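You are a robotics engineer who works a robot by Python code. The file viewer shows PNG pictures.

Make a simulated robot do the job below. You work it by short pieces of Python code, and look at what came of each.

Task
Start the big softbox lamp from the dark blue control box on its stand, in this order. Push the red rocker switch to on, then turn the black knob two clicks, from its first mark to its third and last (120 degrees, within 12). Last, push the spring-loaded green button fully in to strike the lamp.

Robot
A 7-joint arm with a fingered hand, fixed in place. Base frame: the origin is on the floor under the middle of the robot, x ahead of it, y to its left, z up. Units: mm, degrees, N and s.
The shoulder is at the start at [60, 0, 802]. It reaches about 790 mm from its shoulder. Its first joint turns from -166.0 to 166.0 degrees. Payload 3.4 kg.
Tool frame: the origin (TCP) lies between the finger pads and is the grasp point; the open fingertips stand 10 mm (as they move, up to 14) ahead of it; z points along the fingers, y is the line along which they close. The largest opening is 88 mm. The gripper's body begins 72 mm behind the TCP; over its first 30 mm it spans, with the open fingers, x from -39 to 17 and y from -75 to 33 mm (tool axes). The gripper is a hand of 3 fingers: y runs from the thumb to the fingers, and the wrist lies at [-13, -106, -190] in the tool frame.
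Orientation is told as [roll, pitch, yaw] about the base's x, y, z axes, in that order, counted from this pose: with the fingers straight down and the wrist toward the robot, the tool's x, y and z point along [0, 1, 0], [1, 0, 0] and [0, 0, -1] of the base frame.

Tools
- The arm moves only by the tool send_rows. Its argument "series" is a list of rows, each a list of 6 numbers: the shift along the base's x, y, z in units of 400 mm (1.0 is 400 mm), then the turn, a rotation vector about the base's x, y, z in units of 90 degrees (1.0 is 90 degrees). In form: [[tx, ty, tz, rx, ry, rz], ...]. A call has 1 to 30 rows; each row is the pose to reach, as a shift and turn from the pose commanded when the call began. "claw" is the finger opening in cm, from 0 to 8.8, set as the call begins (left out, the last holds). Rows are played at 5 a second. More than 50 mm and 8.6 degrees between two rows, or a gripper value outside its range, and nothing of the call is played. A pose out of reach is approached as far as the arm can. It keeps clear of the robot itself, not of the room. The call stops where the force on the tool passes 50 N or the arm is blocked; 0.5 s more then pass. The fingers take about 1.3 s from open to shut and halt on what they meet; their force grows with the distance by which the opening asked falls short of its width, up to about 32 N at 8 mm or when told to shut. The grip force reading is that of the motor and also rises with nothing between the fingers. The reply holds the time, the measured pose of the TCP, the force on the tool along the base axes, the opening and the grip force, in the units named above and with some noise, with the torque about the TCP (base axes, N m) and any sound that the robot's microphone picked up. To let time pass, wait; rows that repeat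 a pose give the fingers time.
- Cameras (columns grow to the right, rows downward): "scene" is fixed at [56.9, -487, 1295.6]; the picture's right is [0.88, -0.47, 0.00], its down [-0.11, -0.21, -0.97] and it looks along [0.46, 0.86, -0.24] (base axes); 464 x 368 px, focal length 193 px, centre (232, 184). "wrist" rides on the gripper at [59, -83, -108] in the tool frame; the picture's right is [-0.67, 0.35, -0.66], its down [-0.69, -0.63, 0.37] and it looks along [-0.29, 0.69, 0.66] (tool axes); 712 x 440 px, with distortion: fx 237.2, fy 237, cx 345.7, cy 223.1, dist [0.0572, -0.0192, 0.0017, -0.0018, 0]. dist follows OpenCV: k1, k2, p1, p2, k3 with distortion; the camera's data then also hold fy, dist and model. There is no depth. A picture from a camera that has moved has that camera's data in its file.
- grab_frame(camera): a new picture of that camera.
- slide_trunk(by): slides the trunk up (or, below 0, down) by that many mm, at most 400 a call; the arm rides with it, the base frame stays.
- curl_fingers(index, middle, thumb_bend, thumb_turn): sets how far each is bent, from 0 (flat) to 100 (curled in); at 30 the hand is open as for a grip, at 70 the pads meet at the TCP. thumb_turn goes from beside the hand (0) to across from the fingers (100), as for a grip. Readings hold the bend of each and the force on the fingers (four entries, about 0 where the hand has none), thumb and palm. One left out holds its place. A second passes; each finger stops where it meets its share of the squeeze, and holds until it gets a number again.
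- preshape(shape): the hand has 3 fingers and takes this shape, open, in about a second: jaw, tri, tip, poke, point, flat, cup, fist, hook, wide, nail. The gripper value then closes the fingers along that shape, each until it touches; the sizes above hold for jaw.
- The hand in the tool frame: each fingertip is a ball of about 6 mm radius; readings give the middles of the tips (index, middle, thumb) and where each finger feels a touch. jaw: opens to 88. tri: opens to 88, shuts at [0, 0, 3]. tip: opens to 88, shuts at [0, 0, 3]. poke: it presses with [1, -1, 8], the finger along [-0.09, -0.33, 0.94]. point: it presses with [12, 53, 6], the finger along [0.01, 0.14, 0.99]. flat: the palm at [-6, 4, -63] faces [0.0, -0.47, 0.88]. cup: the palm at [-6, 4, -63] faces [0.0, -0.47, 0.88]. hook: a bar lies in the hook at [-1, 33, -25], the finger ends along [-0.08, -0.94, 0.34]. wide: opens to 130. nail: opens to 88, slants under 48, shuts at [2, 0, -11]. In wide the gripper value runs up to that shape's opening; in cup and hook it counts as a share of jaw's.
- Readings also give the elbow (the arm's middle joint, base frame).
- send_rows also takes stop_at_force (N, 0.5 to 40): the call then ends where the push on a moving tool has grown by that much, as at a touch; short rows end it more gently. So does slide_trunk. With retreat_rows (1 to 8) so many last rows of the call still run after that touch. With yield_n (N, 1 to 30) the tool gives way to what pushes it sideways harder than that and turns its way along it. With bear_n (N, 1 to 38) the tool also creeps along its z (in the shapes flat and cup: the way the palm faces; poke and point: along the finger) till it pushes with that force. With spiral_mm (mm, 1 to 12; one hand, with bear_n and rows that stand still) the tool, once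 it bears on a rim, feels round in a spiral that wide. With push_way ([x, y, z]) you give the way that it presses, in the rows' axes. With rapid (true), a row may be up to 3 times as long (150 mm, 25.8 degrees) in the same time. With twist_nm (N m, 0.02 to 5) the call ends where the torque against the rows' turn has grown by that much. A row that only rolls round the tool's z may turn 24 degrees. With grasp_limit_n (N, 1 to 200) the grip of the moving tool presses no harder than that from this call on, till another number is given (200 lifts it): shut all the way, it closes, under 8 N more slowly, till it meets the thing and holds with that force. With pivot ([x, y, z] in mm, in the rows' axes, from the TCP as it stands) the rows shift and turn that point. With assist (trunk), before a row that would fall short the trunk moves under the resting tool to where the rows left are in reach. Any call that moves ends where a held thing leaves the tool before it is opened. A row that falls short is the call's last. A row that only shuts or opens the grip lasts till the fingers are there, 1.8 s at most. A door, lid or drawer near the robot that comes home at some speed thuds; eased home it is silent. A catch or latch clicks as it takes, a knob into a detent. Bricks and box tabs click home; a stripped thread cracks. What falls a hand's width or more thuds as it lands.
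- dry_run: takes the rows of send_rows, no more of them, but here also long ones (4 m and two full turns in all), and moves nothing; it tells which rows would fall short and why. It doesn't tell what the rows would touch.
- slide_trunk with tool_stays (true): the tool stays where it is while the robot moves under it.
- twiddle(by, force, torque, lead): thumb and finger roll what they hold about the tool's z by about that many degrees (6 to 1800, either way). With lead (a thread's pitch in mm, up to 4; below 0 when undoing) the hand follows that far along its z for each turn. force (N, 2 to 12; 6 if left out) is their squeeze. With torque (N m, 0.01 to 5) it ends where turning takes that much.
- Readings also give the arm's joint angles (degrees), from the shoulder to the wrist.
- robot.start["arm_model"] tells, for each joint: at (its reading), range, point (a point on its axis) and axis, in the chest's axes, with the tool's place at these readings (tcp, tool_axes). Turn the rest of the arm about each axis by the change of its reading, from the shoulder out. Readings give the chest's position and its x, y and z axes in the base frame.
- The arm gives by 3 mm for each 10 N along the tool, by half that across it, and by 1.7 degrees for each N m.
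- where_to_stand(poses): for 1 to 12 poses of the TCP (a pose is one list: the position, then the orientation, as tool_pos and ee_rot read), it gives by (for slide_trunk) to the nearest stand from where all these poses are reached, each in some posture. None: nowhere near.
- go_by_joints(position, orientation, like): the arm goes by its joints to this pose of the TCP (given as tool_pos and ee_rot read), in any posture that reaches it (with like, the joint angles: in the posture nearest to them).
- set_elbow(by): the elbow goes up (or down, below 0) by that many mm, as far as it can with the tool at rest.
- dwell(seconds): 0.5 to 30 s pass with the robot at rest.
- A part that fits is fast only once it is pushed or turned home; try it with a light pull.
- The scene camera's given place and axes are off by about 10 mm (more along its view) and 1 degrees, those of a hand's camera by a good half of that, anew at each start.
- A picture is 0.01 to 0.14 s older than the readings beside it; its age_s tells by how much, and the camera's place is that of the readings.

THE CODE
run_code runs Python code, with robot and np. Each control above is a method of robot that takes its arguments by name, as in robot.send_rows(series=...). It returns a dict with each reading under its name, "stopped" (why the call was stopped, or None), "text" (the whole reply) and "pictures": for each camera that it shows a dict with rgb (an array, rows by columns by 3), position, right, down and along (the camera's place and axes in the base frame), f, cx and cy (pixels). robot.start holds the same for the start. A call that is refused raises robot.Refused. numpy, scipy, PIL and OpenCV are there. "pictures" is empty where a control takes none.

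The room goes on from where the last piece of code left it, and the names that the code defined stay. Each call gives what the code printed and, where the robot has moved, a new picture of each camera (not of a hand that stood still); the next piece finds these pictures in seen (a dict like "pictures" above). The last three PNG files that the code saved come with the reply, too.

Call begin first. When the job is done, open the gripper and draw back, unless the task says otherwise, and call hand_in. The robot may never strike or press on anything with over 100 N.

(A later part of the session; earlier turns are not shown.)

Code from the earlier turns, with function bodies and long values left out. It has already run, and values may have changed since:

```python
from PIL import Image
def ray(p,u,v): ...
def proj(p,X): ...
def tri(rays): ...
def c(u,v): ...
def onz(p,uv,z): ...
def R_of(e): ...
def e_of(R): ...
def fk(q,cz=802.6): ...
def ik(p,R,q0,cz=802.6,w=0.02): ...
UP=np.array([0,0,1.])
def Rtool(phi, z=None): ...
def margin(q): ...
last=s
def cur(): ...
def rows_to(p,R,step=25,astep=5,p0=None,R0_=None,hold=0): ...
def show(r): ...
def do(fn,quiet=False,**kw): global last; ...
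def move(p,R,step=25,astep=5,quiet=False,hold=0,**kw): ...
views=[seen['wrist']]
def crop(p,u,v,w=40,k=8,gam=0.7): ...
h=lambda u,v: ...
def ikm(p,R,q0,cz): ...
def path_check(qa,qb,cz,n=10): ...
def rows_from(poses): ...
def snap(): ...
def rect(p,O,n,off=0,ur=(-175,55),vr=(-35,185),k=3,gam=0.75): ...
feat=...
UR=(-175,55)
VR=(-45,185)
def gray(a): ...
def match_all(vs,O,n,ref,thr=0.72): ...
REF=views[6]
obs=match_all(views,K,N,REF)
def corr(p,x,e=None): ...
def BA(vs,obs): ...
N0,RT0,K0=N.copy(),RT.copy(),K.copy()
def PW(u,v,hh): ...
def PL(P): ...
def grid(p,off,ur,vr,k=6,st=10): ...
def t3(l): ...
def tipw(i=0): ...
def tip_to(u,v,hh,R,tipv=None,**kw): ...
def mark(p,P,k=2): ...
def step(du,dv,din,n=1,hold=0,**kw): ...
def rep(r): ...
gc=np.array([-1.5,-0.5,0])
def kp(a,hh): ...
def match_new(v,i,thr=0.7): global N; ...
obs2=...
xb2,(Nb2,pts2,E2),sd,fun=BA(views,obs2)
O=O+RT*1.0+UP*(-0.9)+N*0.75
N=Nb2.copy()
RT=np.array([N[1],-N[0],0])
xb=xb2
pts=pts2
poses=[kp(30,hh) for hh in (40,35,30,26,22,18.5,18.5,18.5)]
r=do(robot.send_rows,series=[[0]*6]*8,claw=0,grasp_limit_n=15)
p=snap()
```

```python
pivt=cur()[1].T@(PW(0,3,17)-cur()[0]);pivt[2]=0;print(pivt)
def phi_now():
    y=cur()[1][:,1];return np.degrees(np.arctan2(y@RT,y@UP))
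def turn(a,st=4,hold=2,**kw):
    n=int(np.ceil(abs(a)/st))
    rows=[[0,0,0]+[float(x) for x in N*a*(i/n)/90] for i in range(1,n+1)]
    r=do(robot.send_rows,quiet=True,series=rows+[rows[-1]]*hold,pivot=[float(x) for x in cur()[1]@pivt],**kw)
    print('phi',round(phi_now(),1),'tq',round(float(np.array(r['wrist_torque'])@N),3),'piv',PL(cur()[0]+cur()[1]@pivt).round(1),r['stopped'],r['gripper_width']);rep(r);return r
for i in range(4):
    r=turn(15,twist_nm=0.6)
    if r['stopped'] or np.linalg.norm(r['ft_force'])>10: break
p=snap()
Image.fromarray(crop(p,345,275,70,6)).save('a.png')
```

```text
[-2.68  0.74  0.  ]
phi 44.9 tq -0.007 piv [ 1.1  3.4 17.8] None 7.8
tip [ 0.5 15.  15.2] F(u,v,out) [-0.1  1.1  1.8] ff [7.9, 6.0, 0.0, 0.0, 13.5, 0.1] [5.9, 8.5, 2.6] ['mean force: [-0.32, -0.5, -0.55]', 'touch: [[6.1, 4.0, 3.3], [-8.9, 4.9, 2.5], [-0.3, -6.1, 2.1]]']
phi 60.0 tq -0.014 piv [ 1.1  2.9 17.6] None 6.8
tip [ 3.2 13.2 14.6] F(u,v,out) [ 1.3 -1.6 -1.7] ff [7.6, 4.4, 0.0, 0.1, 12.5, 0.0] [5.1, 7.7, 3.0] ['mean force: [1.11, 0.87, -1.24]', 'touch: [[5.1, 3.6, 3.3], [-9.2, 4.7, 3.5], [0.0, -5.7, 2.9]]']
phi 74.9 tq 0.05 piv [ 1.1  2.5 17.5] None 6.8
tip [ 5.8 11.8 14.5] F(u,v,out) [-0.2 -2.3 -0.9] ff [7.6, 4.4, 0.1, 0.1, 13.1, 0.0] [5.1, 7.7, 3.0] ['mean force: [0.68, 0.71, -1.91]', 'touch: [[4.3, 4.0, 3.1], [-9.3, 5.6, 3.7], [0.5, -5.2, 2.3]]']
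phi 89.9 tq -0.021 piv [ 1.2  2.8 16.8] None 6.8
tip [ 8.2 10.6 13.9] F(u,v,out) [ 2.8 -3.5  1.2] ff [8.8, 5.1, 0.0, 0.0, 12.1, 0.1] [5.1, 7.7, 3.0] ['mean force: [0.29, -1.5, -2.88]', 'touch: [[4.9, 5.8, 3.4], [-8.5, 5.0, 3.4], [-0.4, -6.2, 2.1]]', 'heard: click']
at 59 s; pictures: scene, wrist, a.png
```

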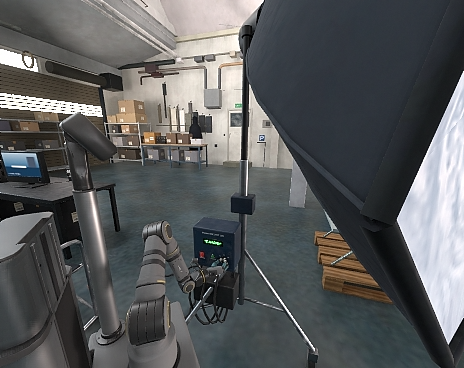

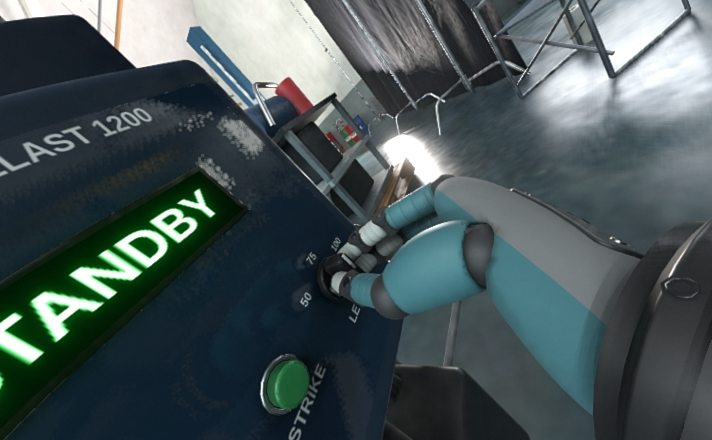

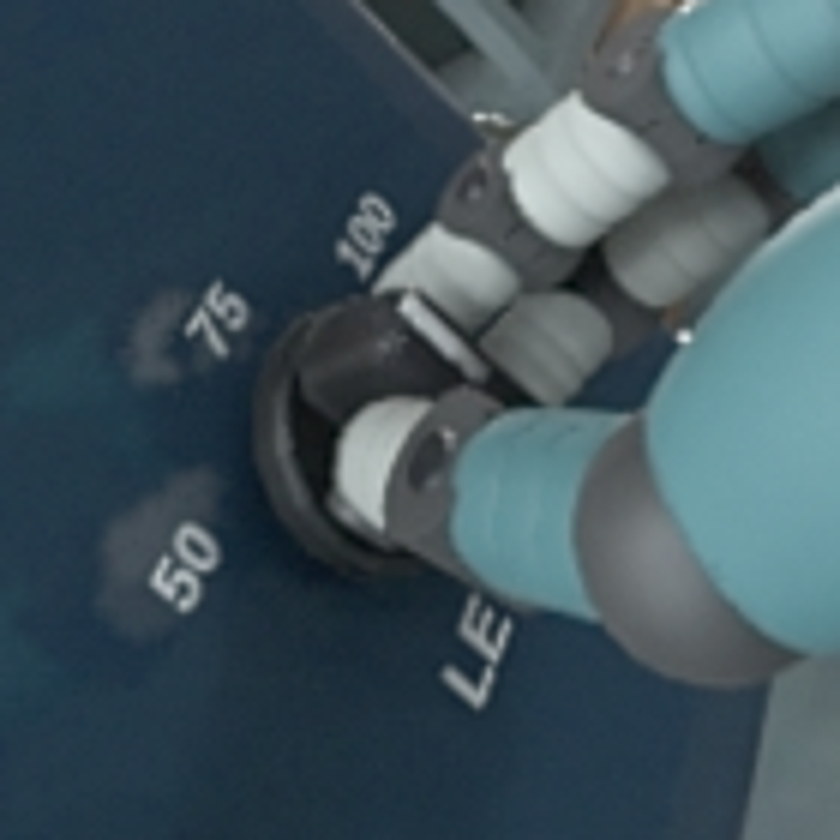

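```python
step(-0.7,-0.3,0,hold=1)
for a in (15,15,15,10,5):
    r=turn(a,twist_nm=0.5)
    if r['stopped'] or np.linalg.norm(r['ft_force'])>10: break
p=snap()
Image.fromarray(crop(p,345,275,70,6)).save('a.png')
```

```text
tip [ 8.1 10.5 13.9] F(u,v,out) [ 2.6 -3.6  1.2] ff [9.1, 5.0, 0.0, 0.0, 12.1, 0.0] [5.1, 7.7, 3.0] ['touch: [[5.1, 5.3, 2.5], [-9.1, 4.7, 3.7], [0.1, -5.5, 2.4]]']
phi 104.6 tq -0.021 piv [ 1.   2.4 16.8] None 6.4
tip [ 9.7  8.2 13.9] F(u,v,out) [ 0.4 -3.5  1.7] ff [8.6, 4.7, 0.0, 0.0, 12.7, 0.0] [5.1, 7.7, 3.0] ['mean force: [-1.29, -0.86, -3.83]', 'touch: [[5.6, 5.7, 2.3], [-8.9, 4.5, 3.2], [0.2, -6.6, 2.0]]']
phi 120.0 tq 0.007 piv [ 0.8  1.8 16.6] None 6.4
tip [10.8  5.1 13.7] F(u,v,out) [-1.4 -6.8 -0.6] ff [8.5, 5.6, 0.0, 0.0, 12.2, 0.1] [5.1, 7.7, 3.0] ['mean force: [-0.74, 0.54, -6.88]', 'touch: [[4.8, 4.7, 3.3], [-8.5, 5.0, 3.4], [0.5, -5.7, 2.2]]']
phi 134.7 tq 0.014 piv [ 0.3  2.7 18.5] None 6.6
tip [11.8  2.4 14.2] F(u,v,out) [-1.1 -6.1 -0.8] ff [10.0, 5.5, 0.0, 0.0, 11.4, 0.1] [5.2, 9.1, 4.3] ['mean force: [0.53, 0.88, -7.25]', 'touch: [[4.8, 4.9, 4.3], [-10.5, 5.5, 2.1], [1.1, -5.6, 2.1]]']
phi 144.8 tq 0.007 piv [ 0.5  2.3 16.9] None 7.3
tip [10.1 -0.5 13.6] F(u,v,out) [-2.6 -6.1  1.4] ff [10.4, 5.8, 0.0, 0.1, 11.5, 0.0] [3.5, 8.6, 3.3] ['mean force: [-2.28, 0.47, -6.14]', 'touch: [[4.7, 5.8, 3.5], [-9.3, 4.7, 2.9], [0.4, -4.6, 2.2]]', 'heard: click']
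phi 149.8 tq -0.028 piv [ 0.6  2.1 16.8] None 7.7
tip [ 9.9 -1.6 13.5] F(u,v,out) [-1.7 -4.   2.1] ff [9.1, 6.0, 0.0, 0.0, 13.2, 0.0] [3.5, 8.6, 3.3] ['mean force: [-1.72, 1.46, -3.68]', 'touch: [[4.5, 4.8, 2.9], [-8.6, 5.6, 2.9], [0.5, -6.4, 2.9]]']
at 66 s; pictures: scene, wrist, a.png
```

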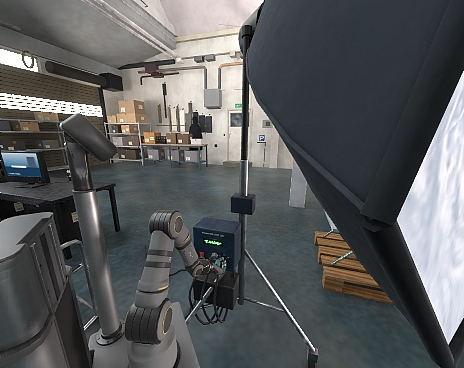

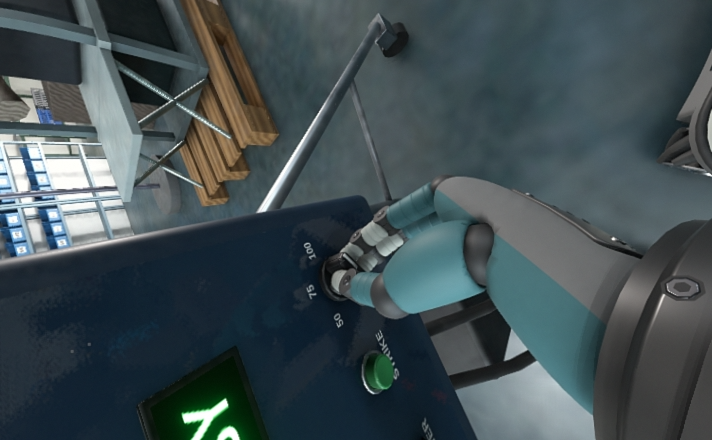

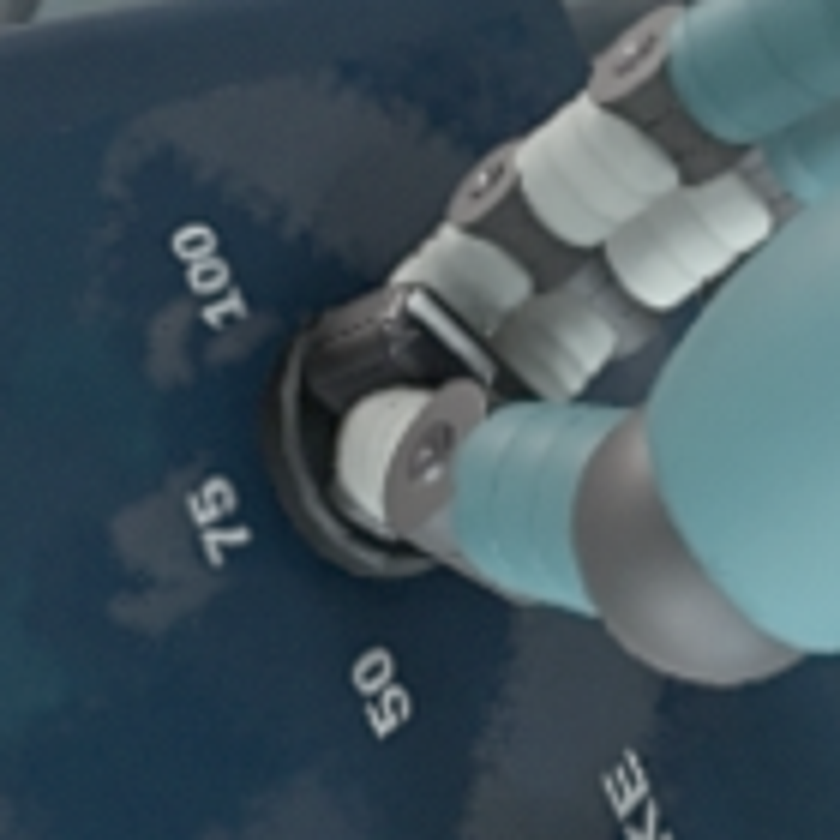

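```python
r=do(robot.send_rows,series=[[0]*6]*6,claw=3.0,quiet=True);rep(r)
step(0,0,-32,n=6,hold=1)
pa=snap()
poses=[kp(150-50*t,49+10*t) for t in np.linspace(0,1,11)[1:]]
print(robot.dry_run(series=rows_from(poses))['text'])
r=do(robot.send_rows,series=rows_from(poses+poses[-1:]*2),stop_at_force=6);rep(r)
pb=snap()
Image.fromarray(np.hstack([grid(corr(p_,xb[:6]),23.5,(-40,40),(-35,40),9) for p_ in (pa,pb)])).save('a.png')
```

```text
tip [ 17.3 -11.1  15.1] F(u,v,out) [-0.1 -0.1 -0.1] ff [0.1, 0.0, 0.1, 0.0, 0.0, 0.0] [5.2, 20.9, 2.2] ['mean force: [-0.31, -0.11, -0.78]']
tip [ 17.4 -10.   47.5] F(u,v,out) [ 0.4 -0.1  0.1] ff [0.0, 0.0, 0.1, 0.0, 0.0, 0.0] [5.2, 20.9, 2.2] []
every row is in reach
fingertips at the last pose, as now bent (base frame): [[423.0, 270.0, 642.0], [421.0, 272.0, 627.0], [392.0, 299.0, 644.0]]
{'stopped': None, 'time_s': 73.1, 'tool_pos': [405.5, 281.4, 640.9], 'ee_rot': [89.7, 9.8, -45.1], 'ft_force': [0.3, -0.4, -0.6], 'wrist_torque': [0.0, 0.02, 0.04], 'gripper_width': 29.7, 'gripper_force': 0.0, 'joint angles': [-73.8, 43.0, -14.1, 132.9, 55.2, -73.1, 99.3], 'elbow': [121.6, 194.0, 953.9], 'chest position': [-0.8, -0.3, 780.7]}
tip [23.2  5.9 57.9] F(u,v,out) [ 0.5 -0.6  0.1] ff [0.0, 0.0, 0.0, 0.0, 0.0, 0.0] [5.2, 20.9, 2.2] ['mean force: [0.03, 0.02, 0.31]']
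at 73 s; pictures: scene, wrist, a.png
```

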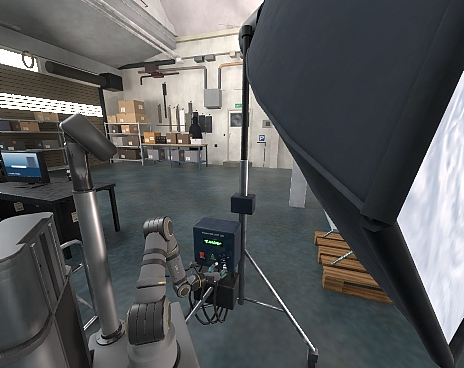

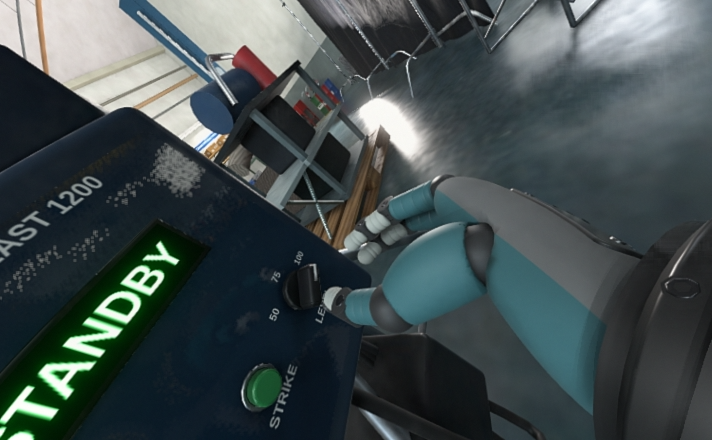

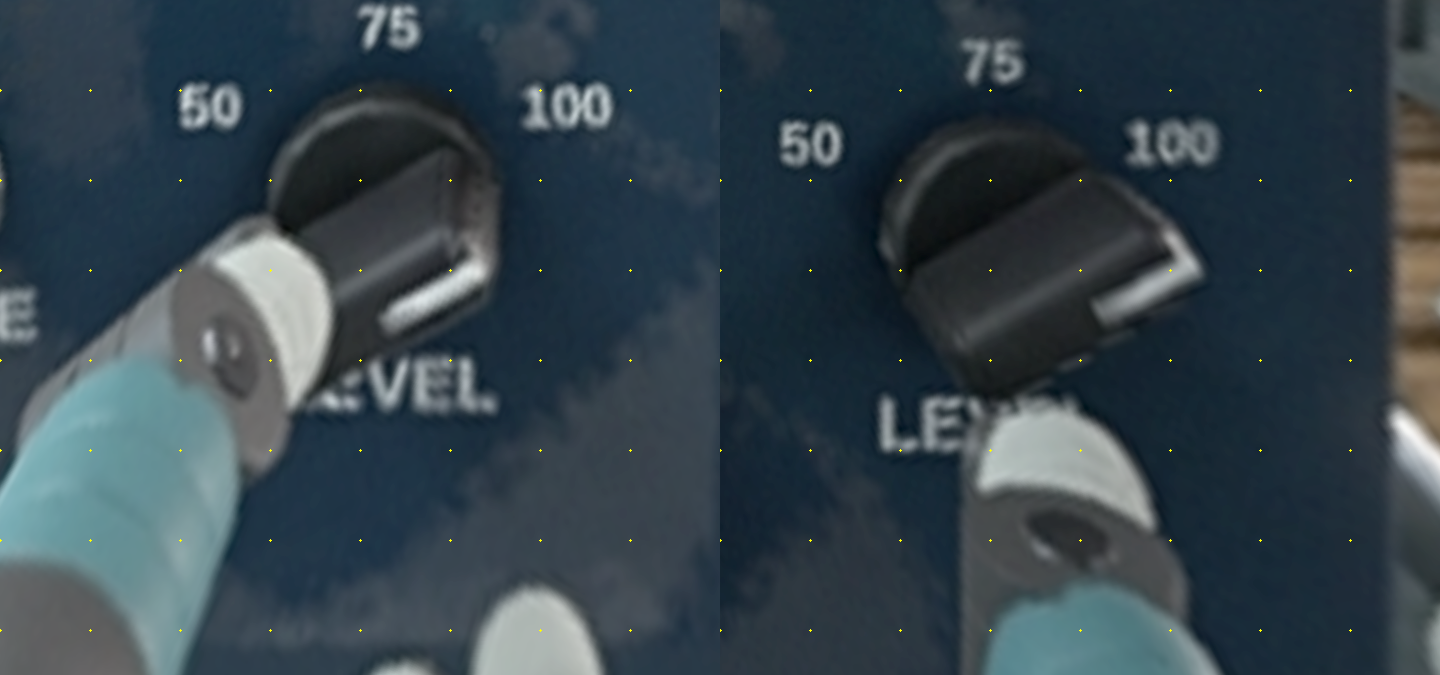

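```python
r=move(PW(-45,3,62),Rtool(100,N*np.cos(np.radians(10))+RT*np.sin(np.radians(10))),stop_at_force=6,quiet=True)
do(robot.preshape,shape='poke',quiet=True);r=do(robot.dwell,seconds=1.5,quiet=True)
do(robot.send_rows,series=[[0]*6]*2,grasp_limit_n=200,quiet=True)
print(last['fingertips'],last['bend'],last['shape'])
tip=np.array(last['fingertips'][0])
Rp=Rtool(100,N*np.cos(np.radians(18))+RT*np.sin(np.radians(18)))
print(robot.dry_run(series=rows_to(PW(-61.6,3,5)-Rp@tip,Rp))['text'])
r=tip_to(-61.6,3,30,Rp,stop_at_force=5,hold=2);rep(r)
p=snap()
Image.fromarray(mark(p,[tipw(0),PW(-127,10,9),PW(-61.6,3,8.6),PW(0,3,23.5)])).save('a.png')
```

```text
[[2.5, 1.3, 3.1], [-8.1, -2.8, -40.2], [5.5, -1.4, -34.1]] [70.0, 93.0, 100.0, 100.0] poke
every row is in reach
fingertips at the last pose, as now bent (base frame): [[402.0, 364.0, 641.0], [361.0, 350.0, 632.0], [368.0, 349.0, 645.0]]
{'stopped': None, 'time_s': 81.0, 'tool_pos': [380.1, 346.9, 639.4], 'ee_rot': [89.9, 10.4, -63.1], 'ft_force': [0.2, -0.5, -0.1], 'wrist_torque': [-0.01, 0.03, 0.01], 'gripper_width': 0.2, 'gripper_force': 0.1, 'joint angles': [-76.9, 50.2, -3.3, 108.0, 88.1, -79.7, 76.5], 'elbow': [110.4, 215.8, 923.1], 'chest position': [-0.9, -0.2, 780.7]}
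tip [-60.    5.   29.5] F(u,v,out) [ 0.5 -0.1  0.2] ff [0.0, 0.0, 0.0, 0.1, 0.0, 0.0] [2.5, 1.3, 3.1] ['mean force: [0.04, -0.12, 0.12]']
at 81 s; pictures: scene, wrist, a.png
```

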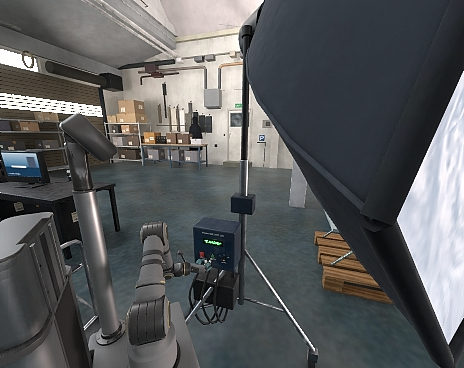

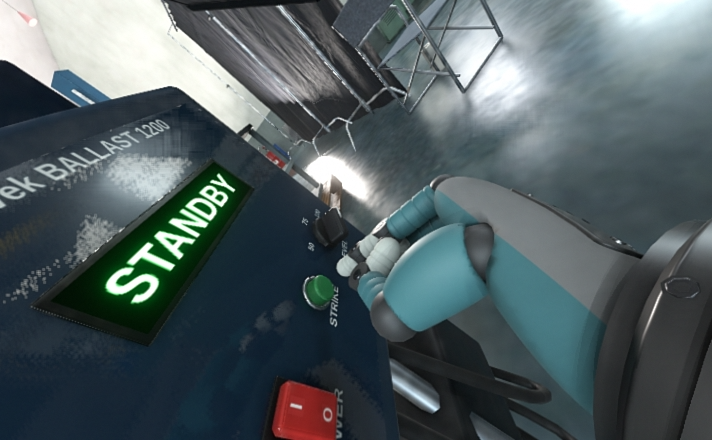

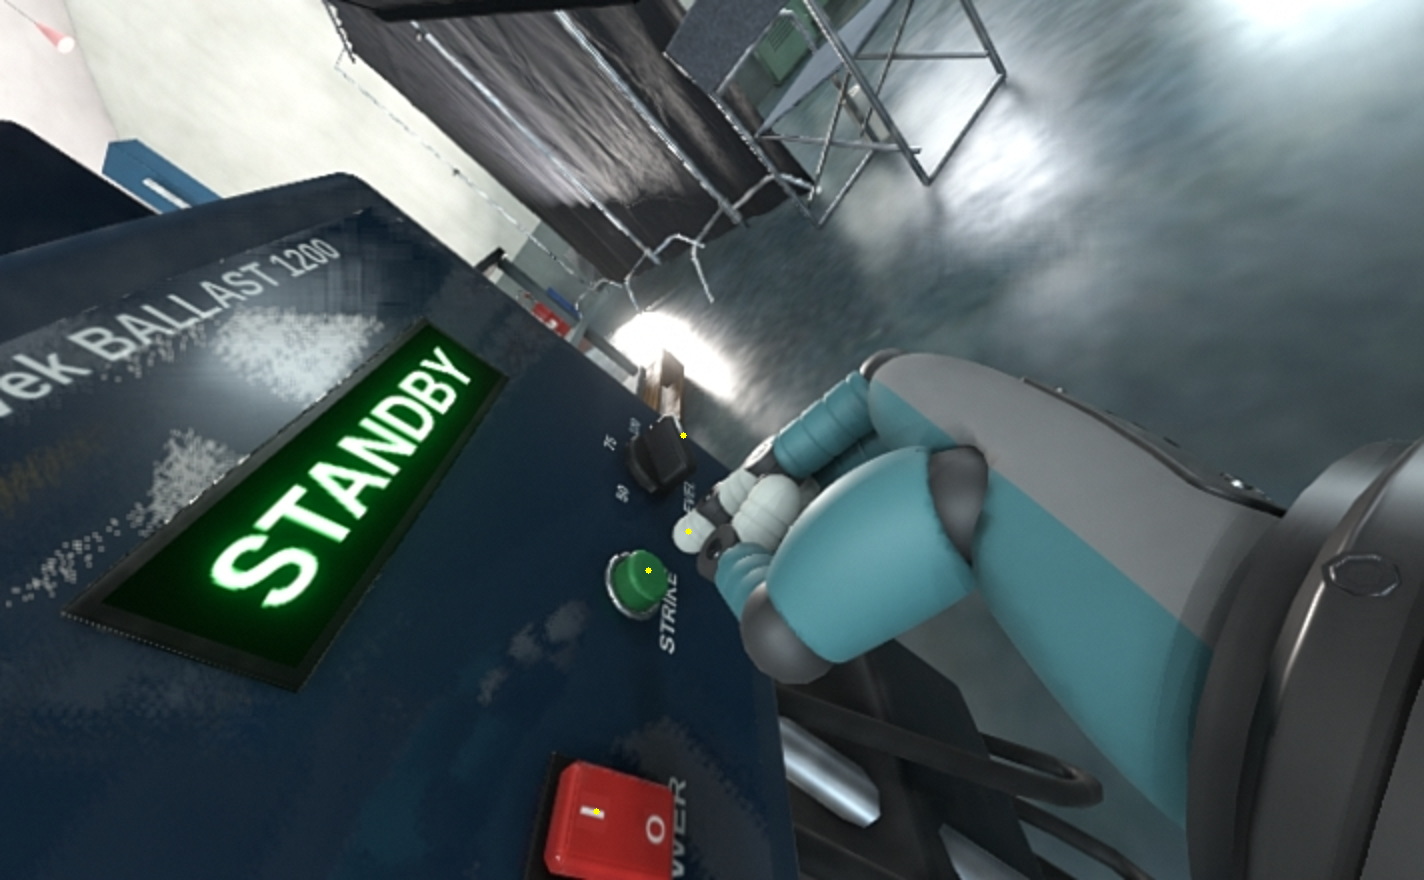

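```python
print(PL(p['position']))
step(-1.4,-1.8,11.5,n=3,hold=2,stop_at_force=2.5)
for i in range(14):
    r=step(0,0,1.2,hold=2,stop_at_force=8)
    f=-np.array(r['mean force'] if 'mean force' in r else r['ft_force'])@N
    t=PL(tipw())
    if f>8 or r['stopped'] or 'click' in r['text'] or np.hypot(t[0]+61.6,t[1]-3)>6: break
p=snap()
Image.fromarray(crop(p,345,275,70,6)).save('a.png')
```

```text
[-162.83   74.9   112.12]
tip [-60.3   2.8  16.1] F(u,v,out) [-0.9 -0.1 -1.1] ff [0.0, 0.1, 0.1, 0.1, 0.0, 0.1] [2.5, 1.3, 3.1] ['mean force: [-0.13, 0.03, 0.59]']
tip [-61.2   2.4  15.3] F(u,v,out) [-0.2 -0.8  0.2] ff [0.0, 0.1, 0.0, 0.0, 0.1, 0.1] [2.5, 1.3, 3.1] ['mean force: [0.05, -0.27, 0.14]']
tip [-61.3   3.   14.9] F(u,v,out) [-0.3 -0.5  0.4] ff [0.1, 0.0, 0.1, 0.0, 0.0, 0.0] [2.5, 1.3, 3.1] ['mean force: [-0.28, 0.09, -0.1]']
tip [-58.7   2.   13.3] F(u,v,out) [-0.9 -0.4  0.2] ff [0.6, 0.0, 0.0, 0.1, 0.0, 0.1] [2.5, 1.3, 3.1] ['mean force: [-0.47, -0.01, -0.02]', 'touch: [[1.3, 0.5, 7.9], -, -]']
tip [-62.    4.1  12.9] F(u,v,out) [ 0.2 -0.2  0.6] ff [0.9, 0.1, 0.0, 0.0, 0.1, 0.1] [2.2, -0.6, 2.6] ['mean force: [-0.5, -0.54, 0.12]', 'touch: [[2.3, 1.5, 9.2], -, -]']
tip [-62.    3.4  11.5] F(u,v,out) [0.2 0.1 2.2] ff [1.3, 0.0, 0.1, 0.0, 0.0, 0.0] [2.2, -0.6, 2.6] ['mean force: [-1.06, -0.97, 0.34]', 'touch: [[2.3, 2.0, 7.3], -, -]']
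tip [-61.8   4.3  11.1] F(u,v,out) [-0.1  0.1  1.7] ff [1.9, 0.1, 0.0, 0.0, 0.0, 0.0] [2.2, -0.6, 2.6] ['mean force: [-0.89, -1.08, -0.2]', 'touch: [[4.1, 1.3, 8.8], -, -]', 'heard: click']
at 88 s; pictures: scene, wrist, a.png
```

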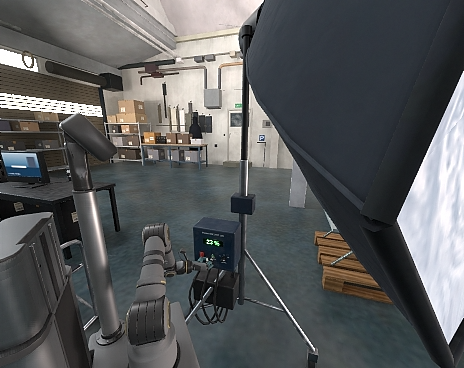

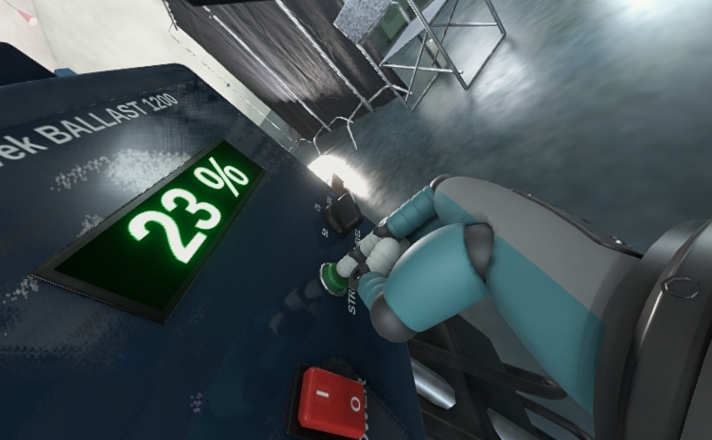

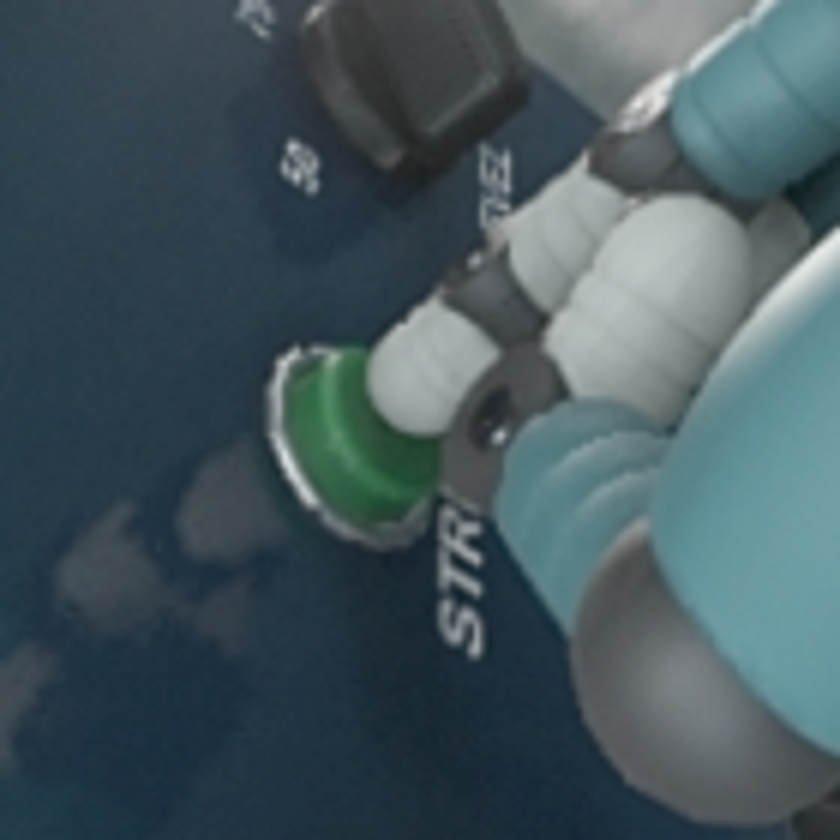

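```python
for i in range(6):
    r=step(0,0,1.0,hold=2,stop_at_force=6)
    f=-np.array(r['mean force'] if 'mean force' in r else r['ft_force'])@N
    t=PL(tipw());print('  f',round(f,1))
    if f>5.5 or r['stopped'] or np.hypot(t[0]+61.6,t[1]-3)>6: break
p=snap()
Image.fromarray(crop(p,345,275,70,6)).save('a.png')
```

```text
tip [-58.9   3.6  11.1] F(u,v,out) [-0.3 -0.6  2.4] ff [2.2, 0.0, 0.1, 0.0, 0.0, 0.0] [2.0, 1.0, 2.8] ['mean force: [-1.85, -1.31, -0.84]', 'touch: [[2.8, 2.5, 9.5], -, -]']
  f 2.2
tip [-61.6   4.4   8.9] F(u,v,out) [ 0.9 -0.6  3.7] ff [3.8, 0.1, 0.1, 0.0, 0.1, 0.0] [2.3, -1.9, 1.6] ['mean force: [-1.7, -2.7, -0.61]', 'touch: [[2.5, 1.1, 8.3], -, -]']
  f 3.1
tip [-59.9   3.2  10.6] F(u,v,out) [-0.3  2.2  7.7] ff [7.0, 0.0, 0.0, 0.1, 0.0, 0.1] [2.2, 0.9, 2.8] ['mean force: [-3.86, -5.64, 1.06]', 'touch: [[3.7, 3.2, 8.9], -, -]']
  f 6.7
at 90 s; pictures: scene, wrist, a.png
```

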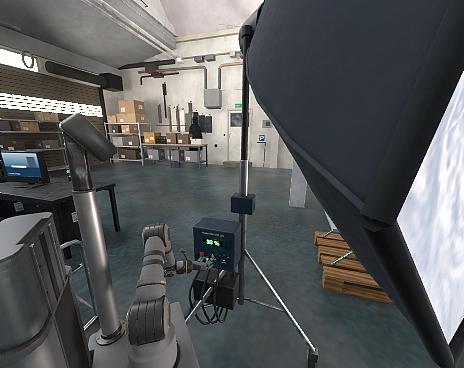

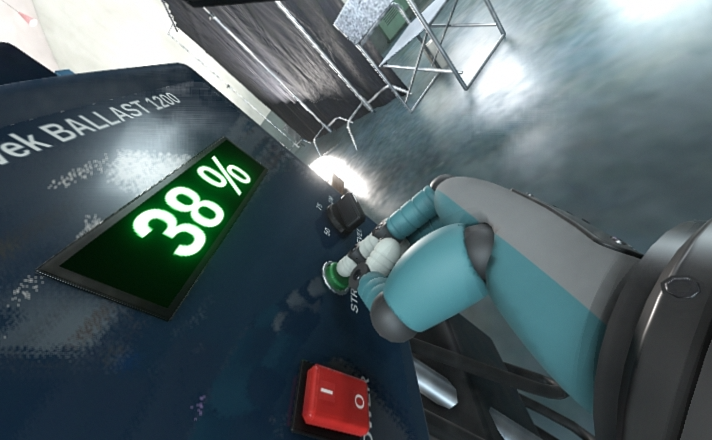

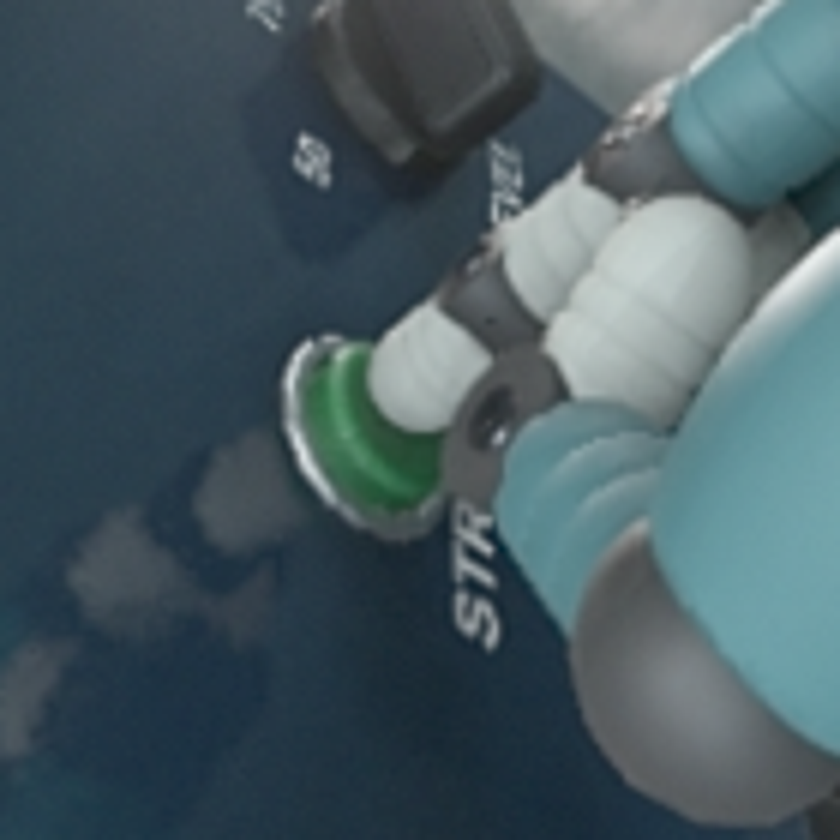

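```python
step(0,0,-45,n=6,hold=1)
tgt=PW(-65,15,105)
print(robot.dry_run(series=rows_to(tgt,Rtool(100)))['text'])
r=move(tgt,Rtool(100),hold=1,stop_at_force=8)
do(robot.preshape,shape='jaw',quiet=True)
do(robot.send_rows,series=[[0]*6]*4,claw=8.8,quiet=True)
r=do(robot.dwell,seconds=15);rep(r)
p=snap()
Image.fromarray(rect(corr(p,xb[:6]),O,N,0,(-160,50),(-40,160),5)).save('a.png')
```

```text
tip [-60.4   3.5  54.2] F(u,v,out) [ 0.1  0.1 -0.6] ff [0.1, 0.0, 0.0, 0.1, 0.0, 0.0] [2.1, -0.2, 1.1] []
every row is in reach
fingertips at the last pose, as now bent (base frame): [[328.0, 299.0, 653.0], [295.0, 273.0, 644.0], [300.0, 274.0, 656.0]]
{'stopped': None, 'time_s': 94.5, 'tool_pos': [328.0, 299.3, 651.6], 'ee_rot': [89.9, 10.0, -45.4], 'ft_force': [0.4, 1.4, -0.4], 'wrist_torque': [-0.01, -0.01, 0.02], 'gripper_width': 0.2, 'gripper_force': 0.0, 'joint angles': [-82.2, 38.5, -5.4, 137.1, 70.4, -79.2, 95.1], 'elbow': [89.6, 185.8, 966.0], 'chest position': [-0.6, 0.6, 782.7]}
{'stopped': None, 'time_s': 111.5, 'tool_pos': [328.2, 299.0, 651.2], 'ee_rot': [89.9, 10.0, -45.4], 'ft_force': [-0.1, -0.1, 0.1], 'wrist_torque': [0.03, -0.01, 0.0], 'gripper_width': 86.6, 'gripper_force': 0.1, 'joint angles': [-82.1, 38.6, -5.4, 137.0, 70.4, -79.2, 95.1], 'elbow': [88.0, 185.6, 964.1], 'chest position': [-0.6, 0.6, 782.7]}
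tip [-18.1  11.2  99.6] F(u,v,out) [0.  0.1 0.1] ff [0.0, 0.1, 0.0, 0.0, 0.1, 0.0] [4.8, 47.0, 3.1] ['mean force: [-0.01, 0.01, 0.02]']
at 112 s; pictures: scene, wrist, a.png
```

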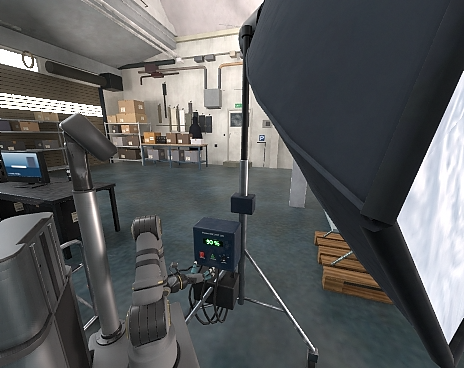

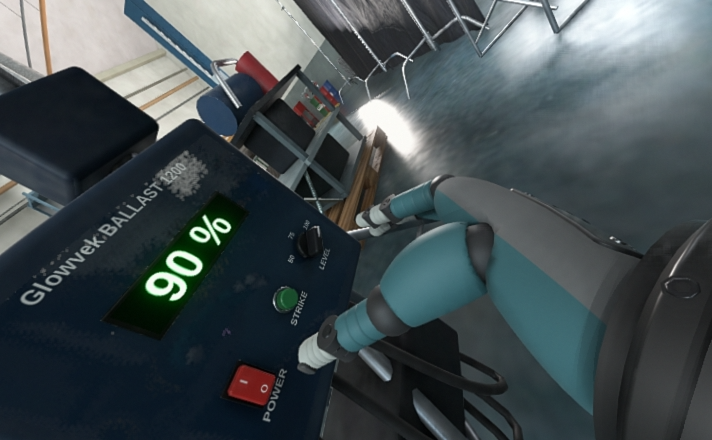

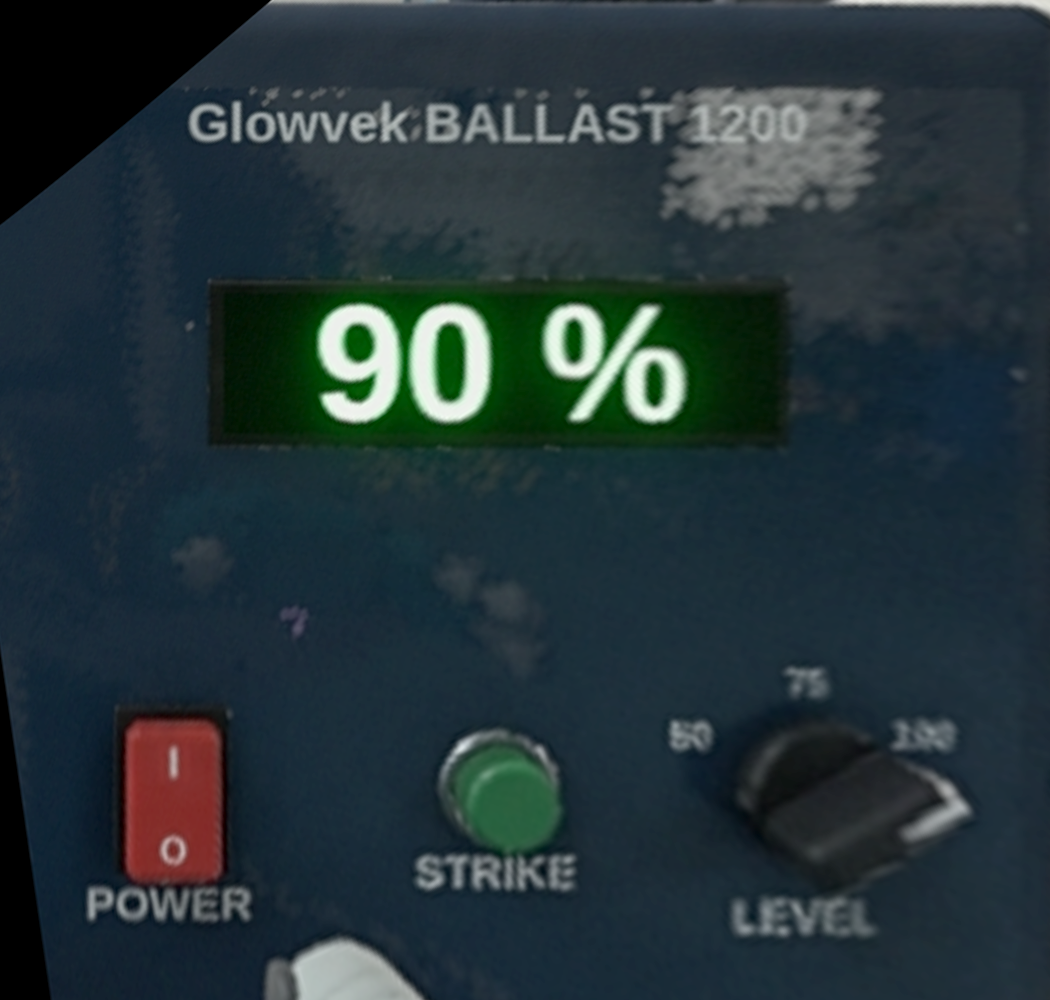

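```python
tgt=PW(-110,15,135)
d_=robot.dry_run(series=rows_to(tgt,Rtool(100)))['text'];print(d_)
if d_.startswith('every'): r=move(tgt,Rtool(100),hold=1,stop_at_force=8)
r=do(robot.dwell,seconds=30);rep(r)
p=snap()
Image.fromarray(rect(corr(p,xb[:6]),O,N,0,(-160,50),(-40,160),4)).save('a.png')
```

```text
every row is in reach
fingertips at the last pose, as now bent (base frame): [[306.0, 277.0, 648.0], [307.0, 276.0, 634.0], [237.0, 343.0, 661.0]]
{'stopped': None, 'time_s': 114.2, 'tool_pos': [271.0, 308.8, 650.8], 'ee_rot': [90.5, 10.2, -44.6], 'ft_force': [0.7, 1.1, 0.0], 'wrist_torque': [0.02, -0.03, 0.0], 'gripper_width': 86.6, 'gripper_force': 0.1, 'joint angles': [-87.5, 38.8, 1.8, 136.9, 80.6, -84.6, 94.0], 'elbow': [66.6, 190.4, 962.1], 'chest position': [-0.7, 0.6, 782.7]}
{'stopped': None, 'time_s': 144.2, 'tool_pos': [271.1, 308.6, 650.6], 'ee_rot': [90.5, 10.2, -44.7], 'ft_force': [0.5, 0.7, -0.1], 'wrist_torque': [0.02, -0.01, 0.02], 'gripper_width': 86.6, 'gripper_force': 0.1, 'joint angles': [-87.5, 38.8, 1.8, 136.9, 80.6, -84.6, 94.0], 'elbow': [66.6, 190.4, 962.1], 'chest position': [-0.7, 0.6, 782.7]}
tip [-65.2  10.4 132.8] F(u,v,out) [-0.1 -0.1 -0.8] ff [0.0, 0.1, 0.0, 0.0, 0.1, 0.1] [4.8, 47.0, 3.1] ['mean force: [-0.01, 0.02, -0.02]']
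at 144 s; pictures: scene, wrist, a.png
```

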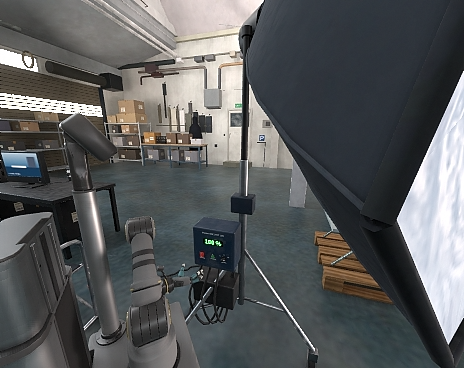

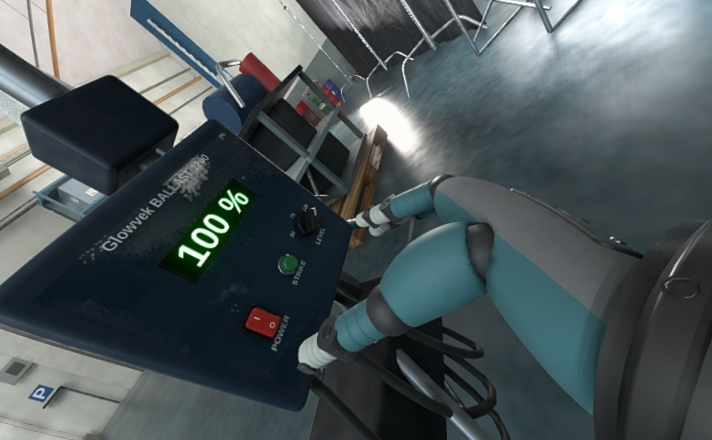

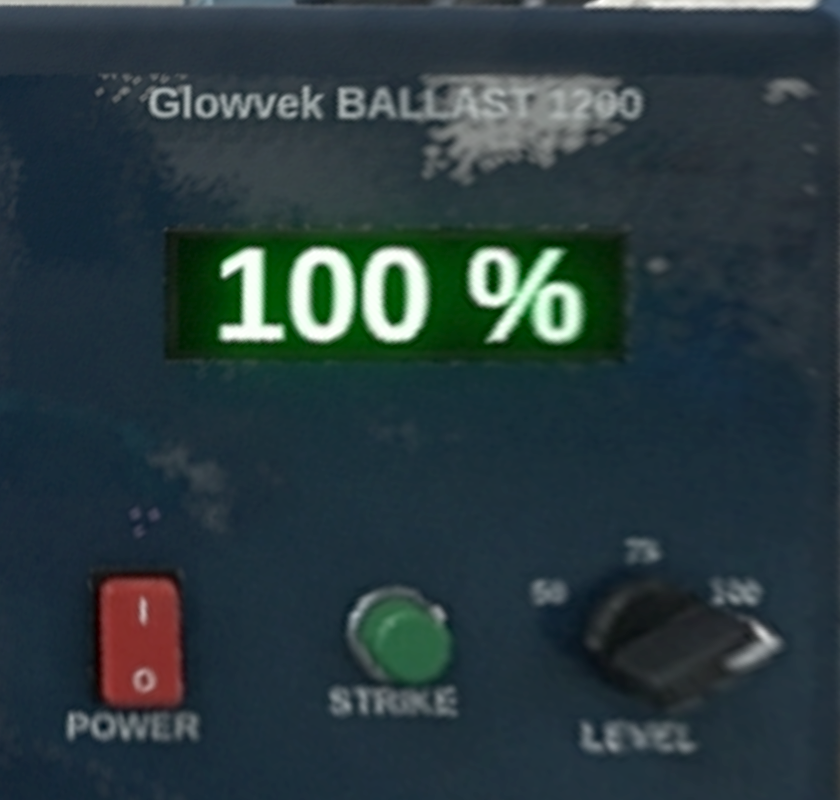

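Request:
hand_in()

```text
Handed in.
```

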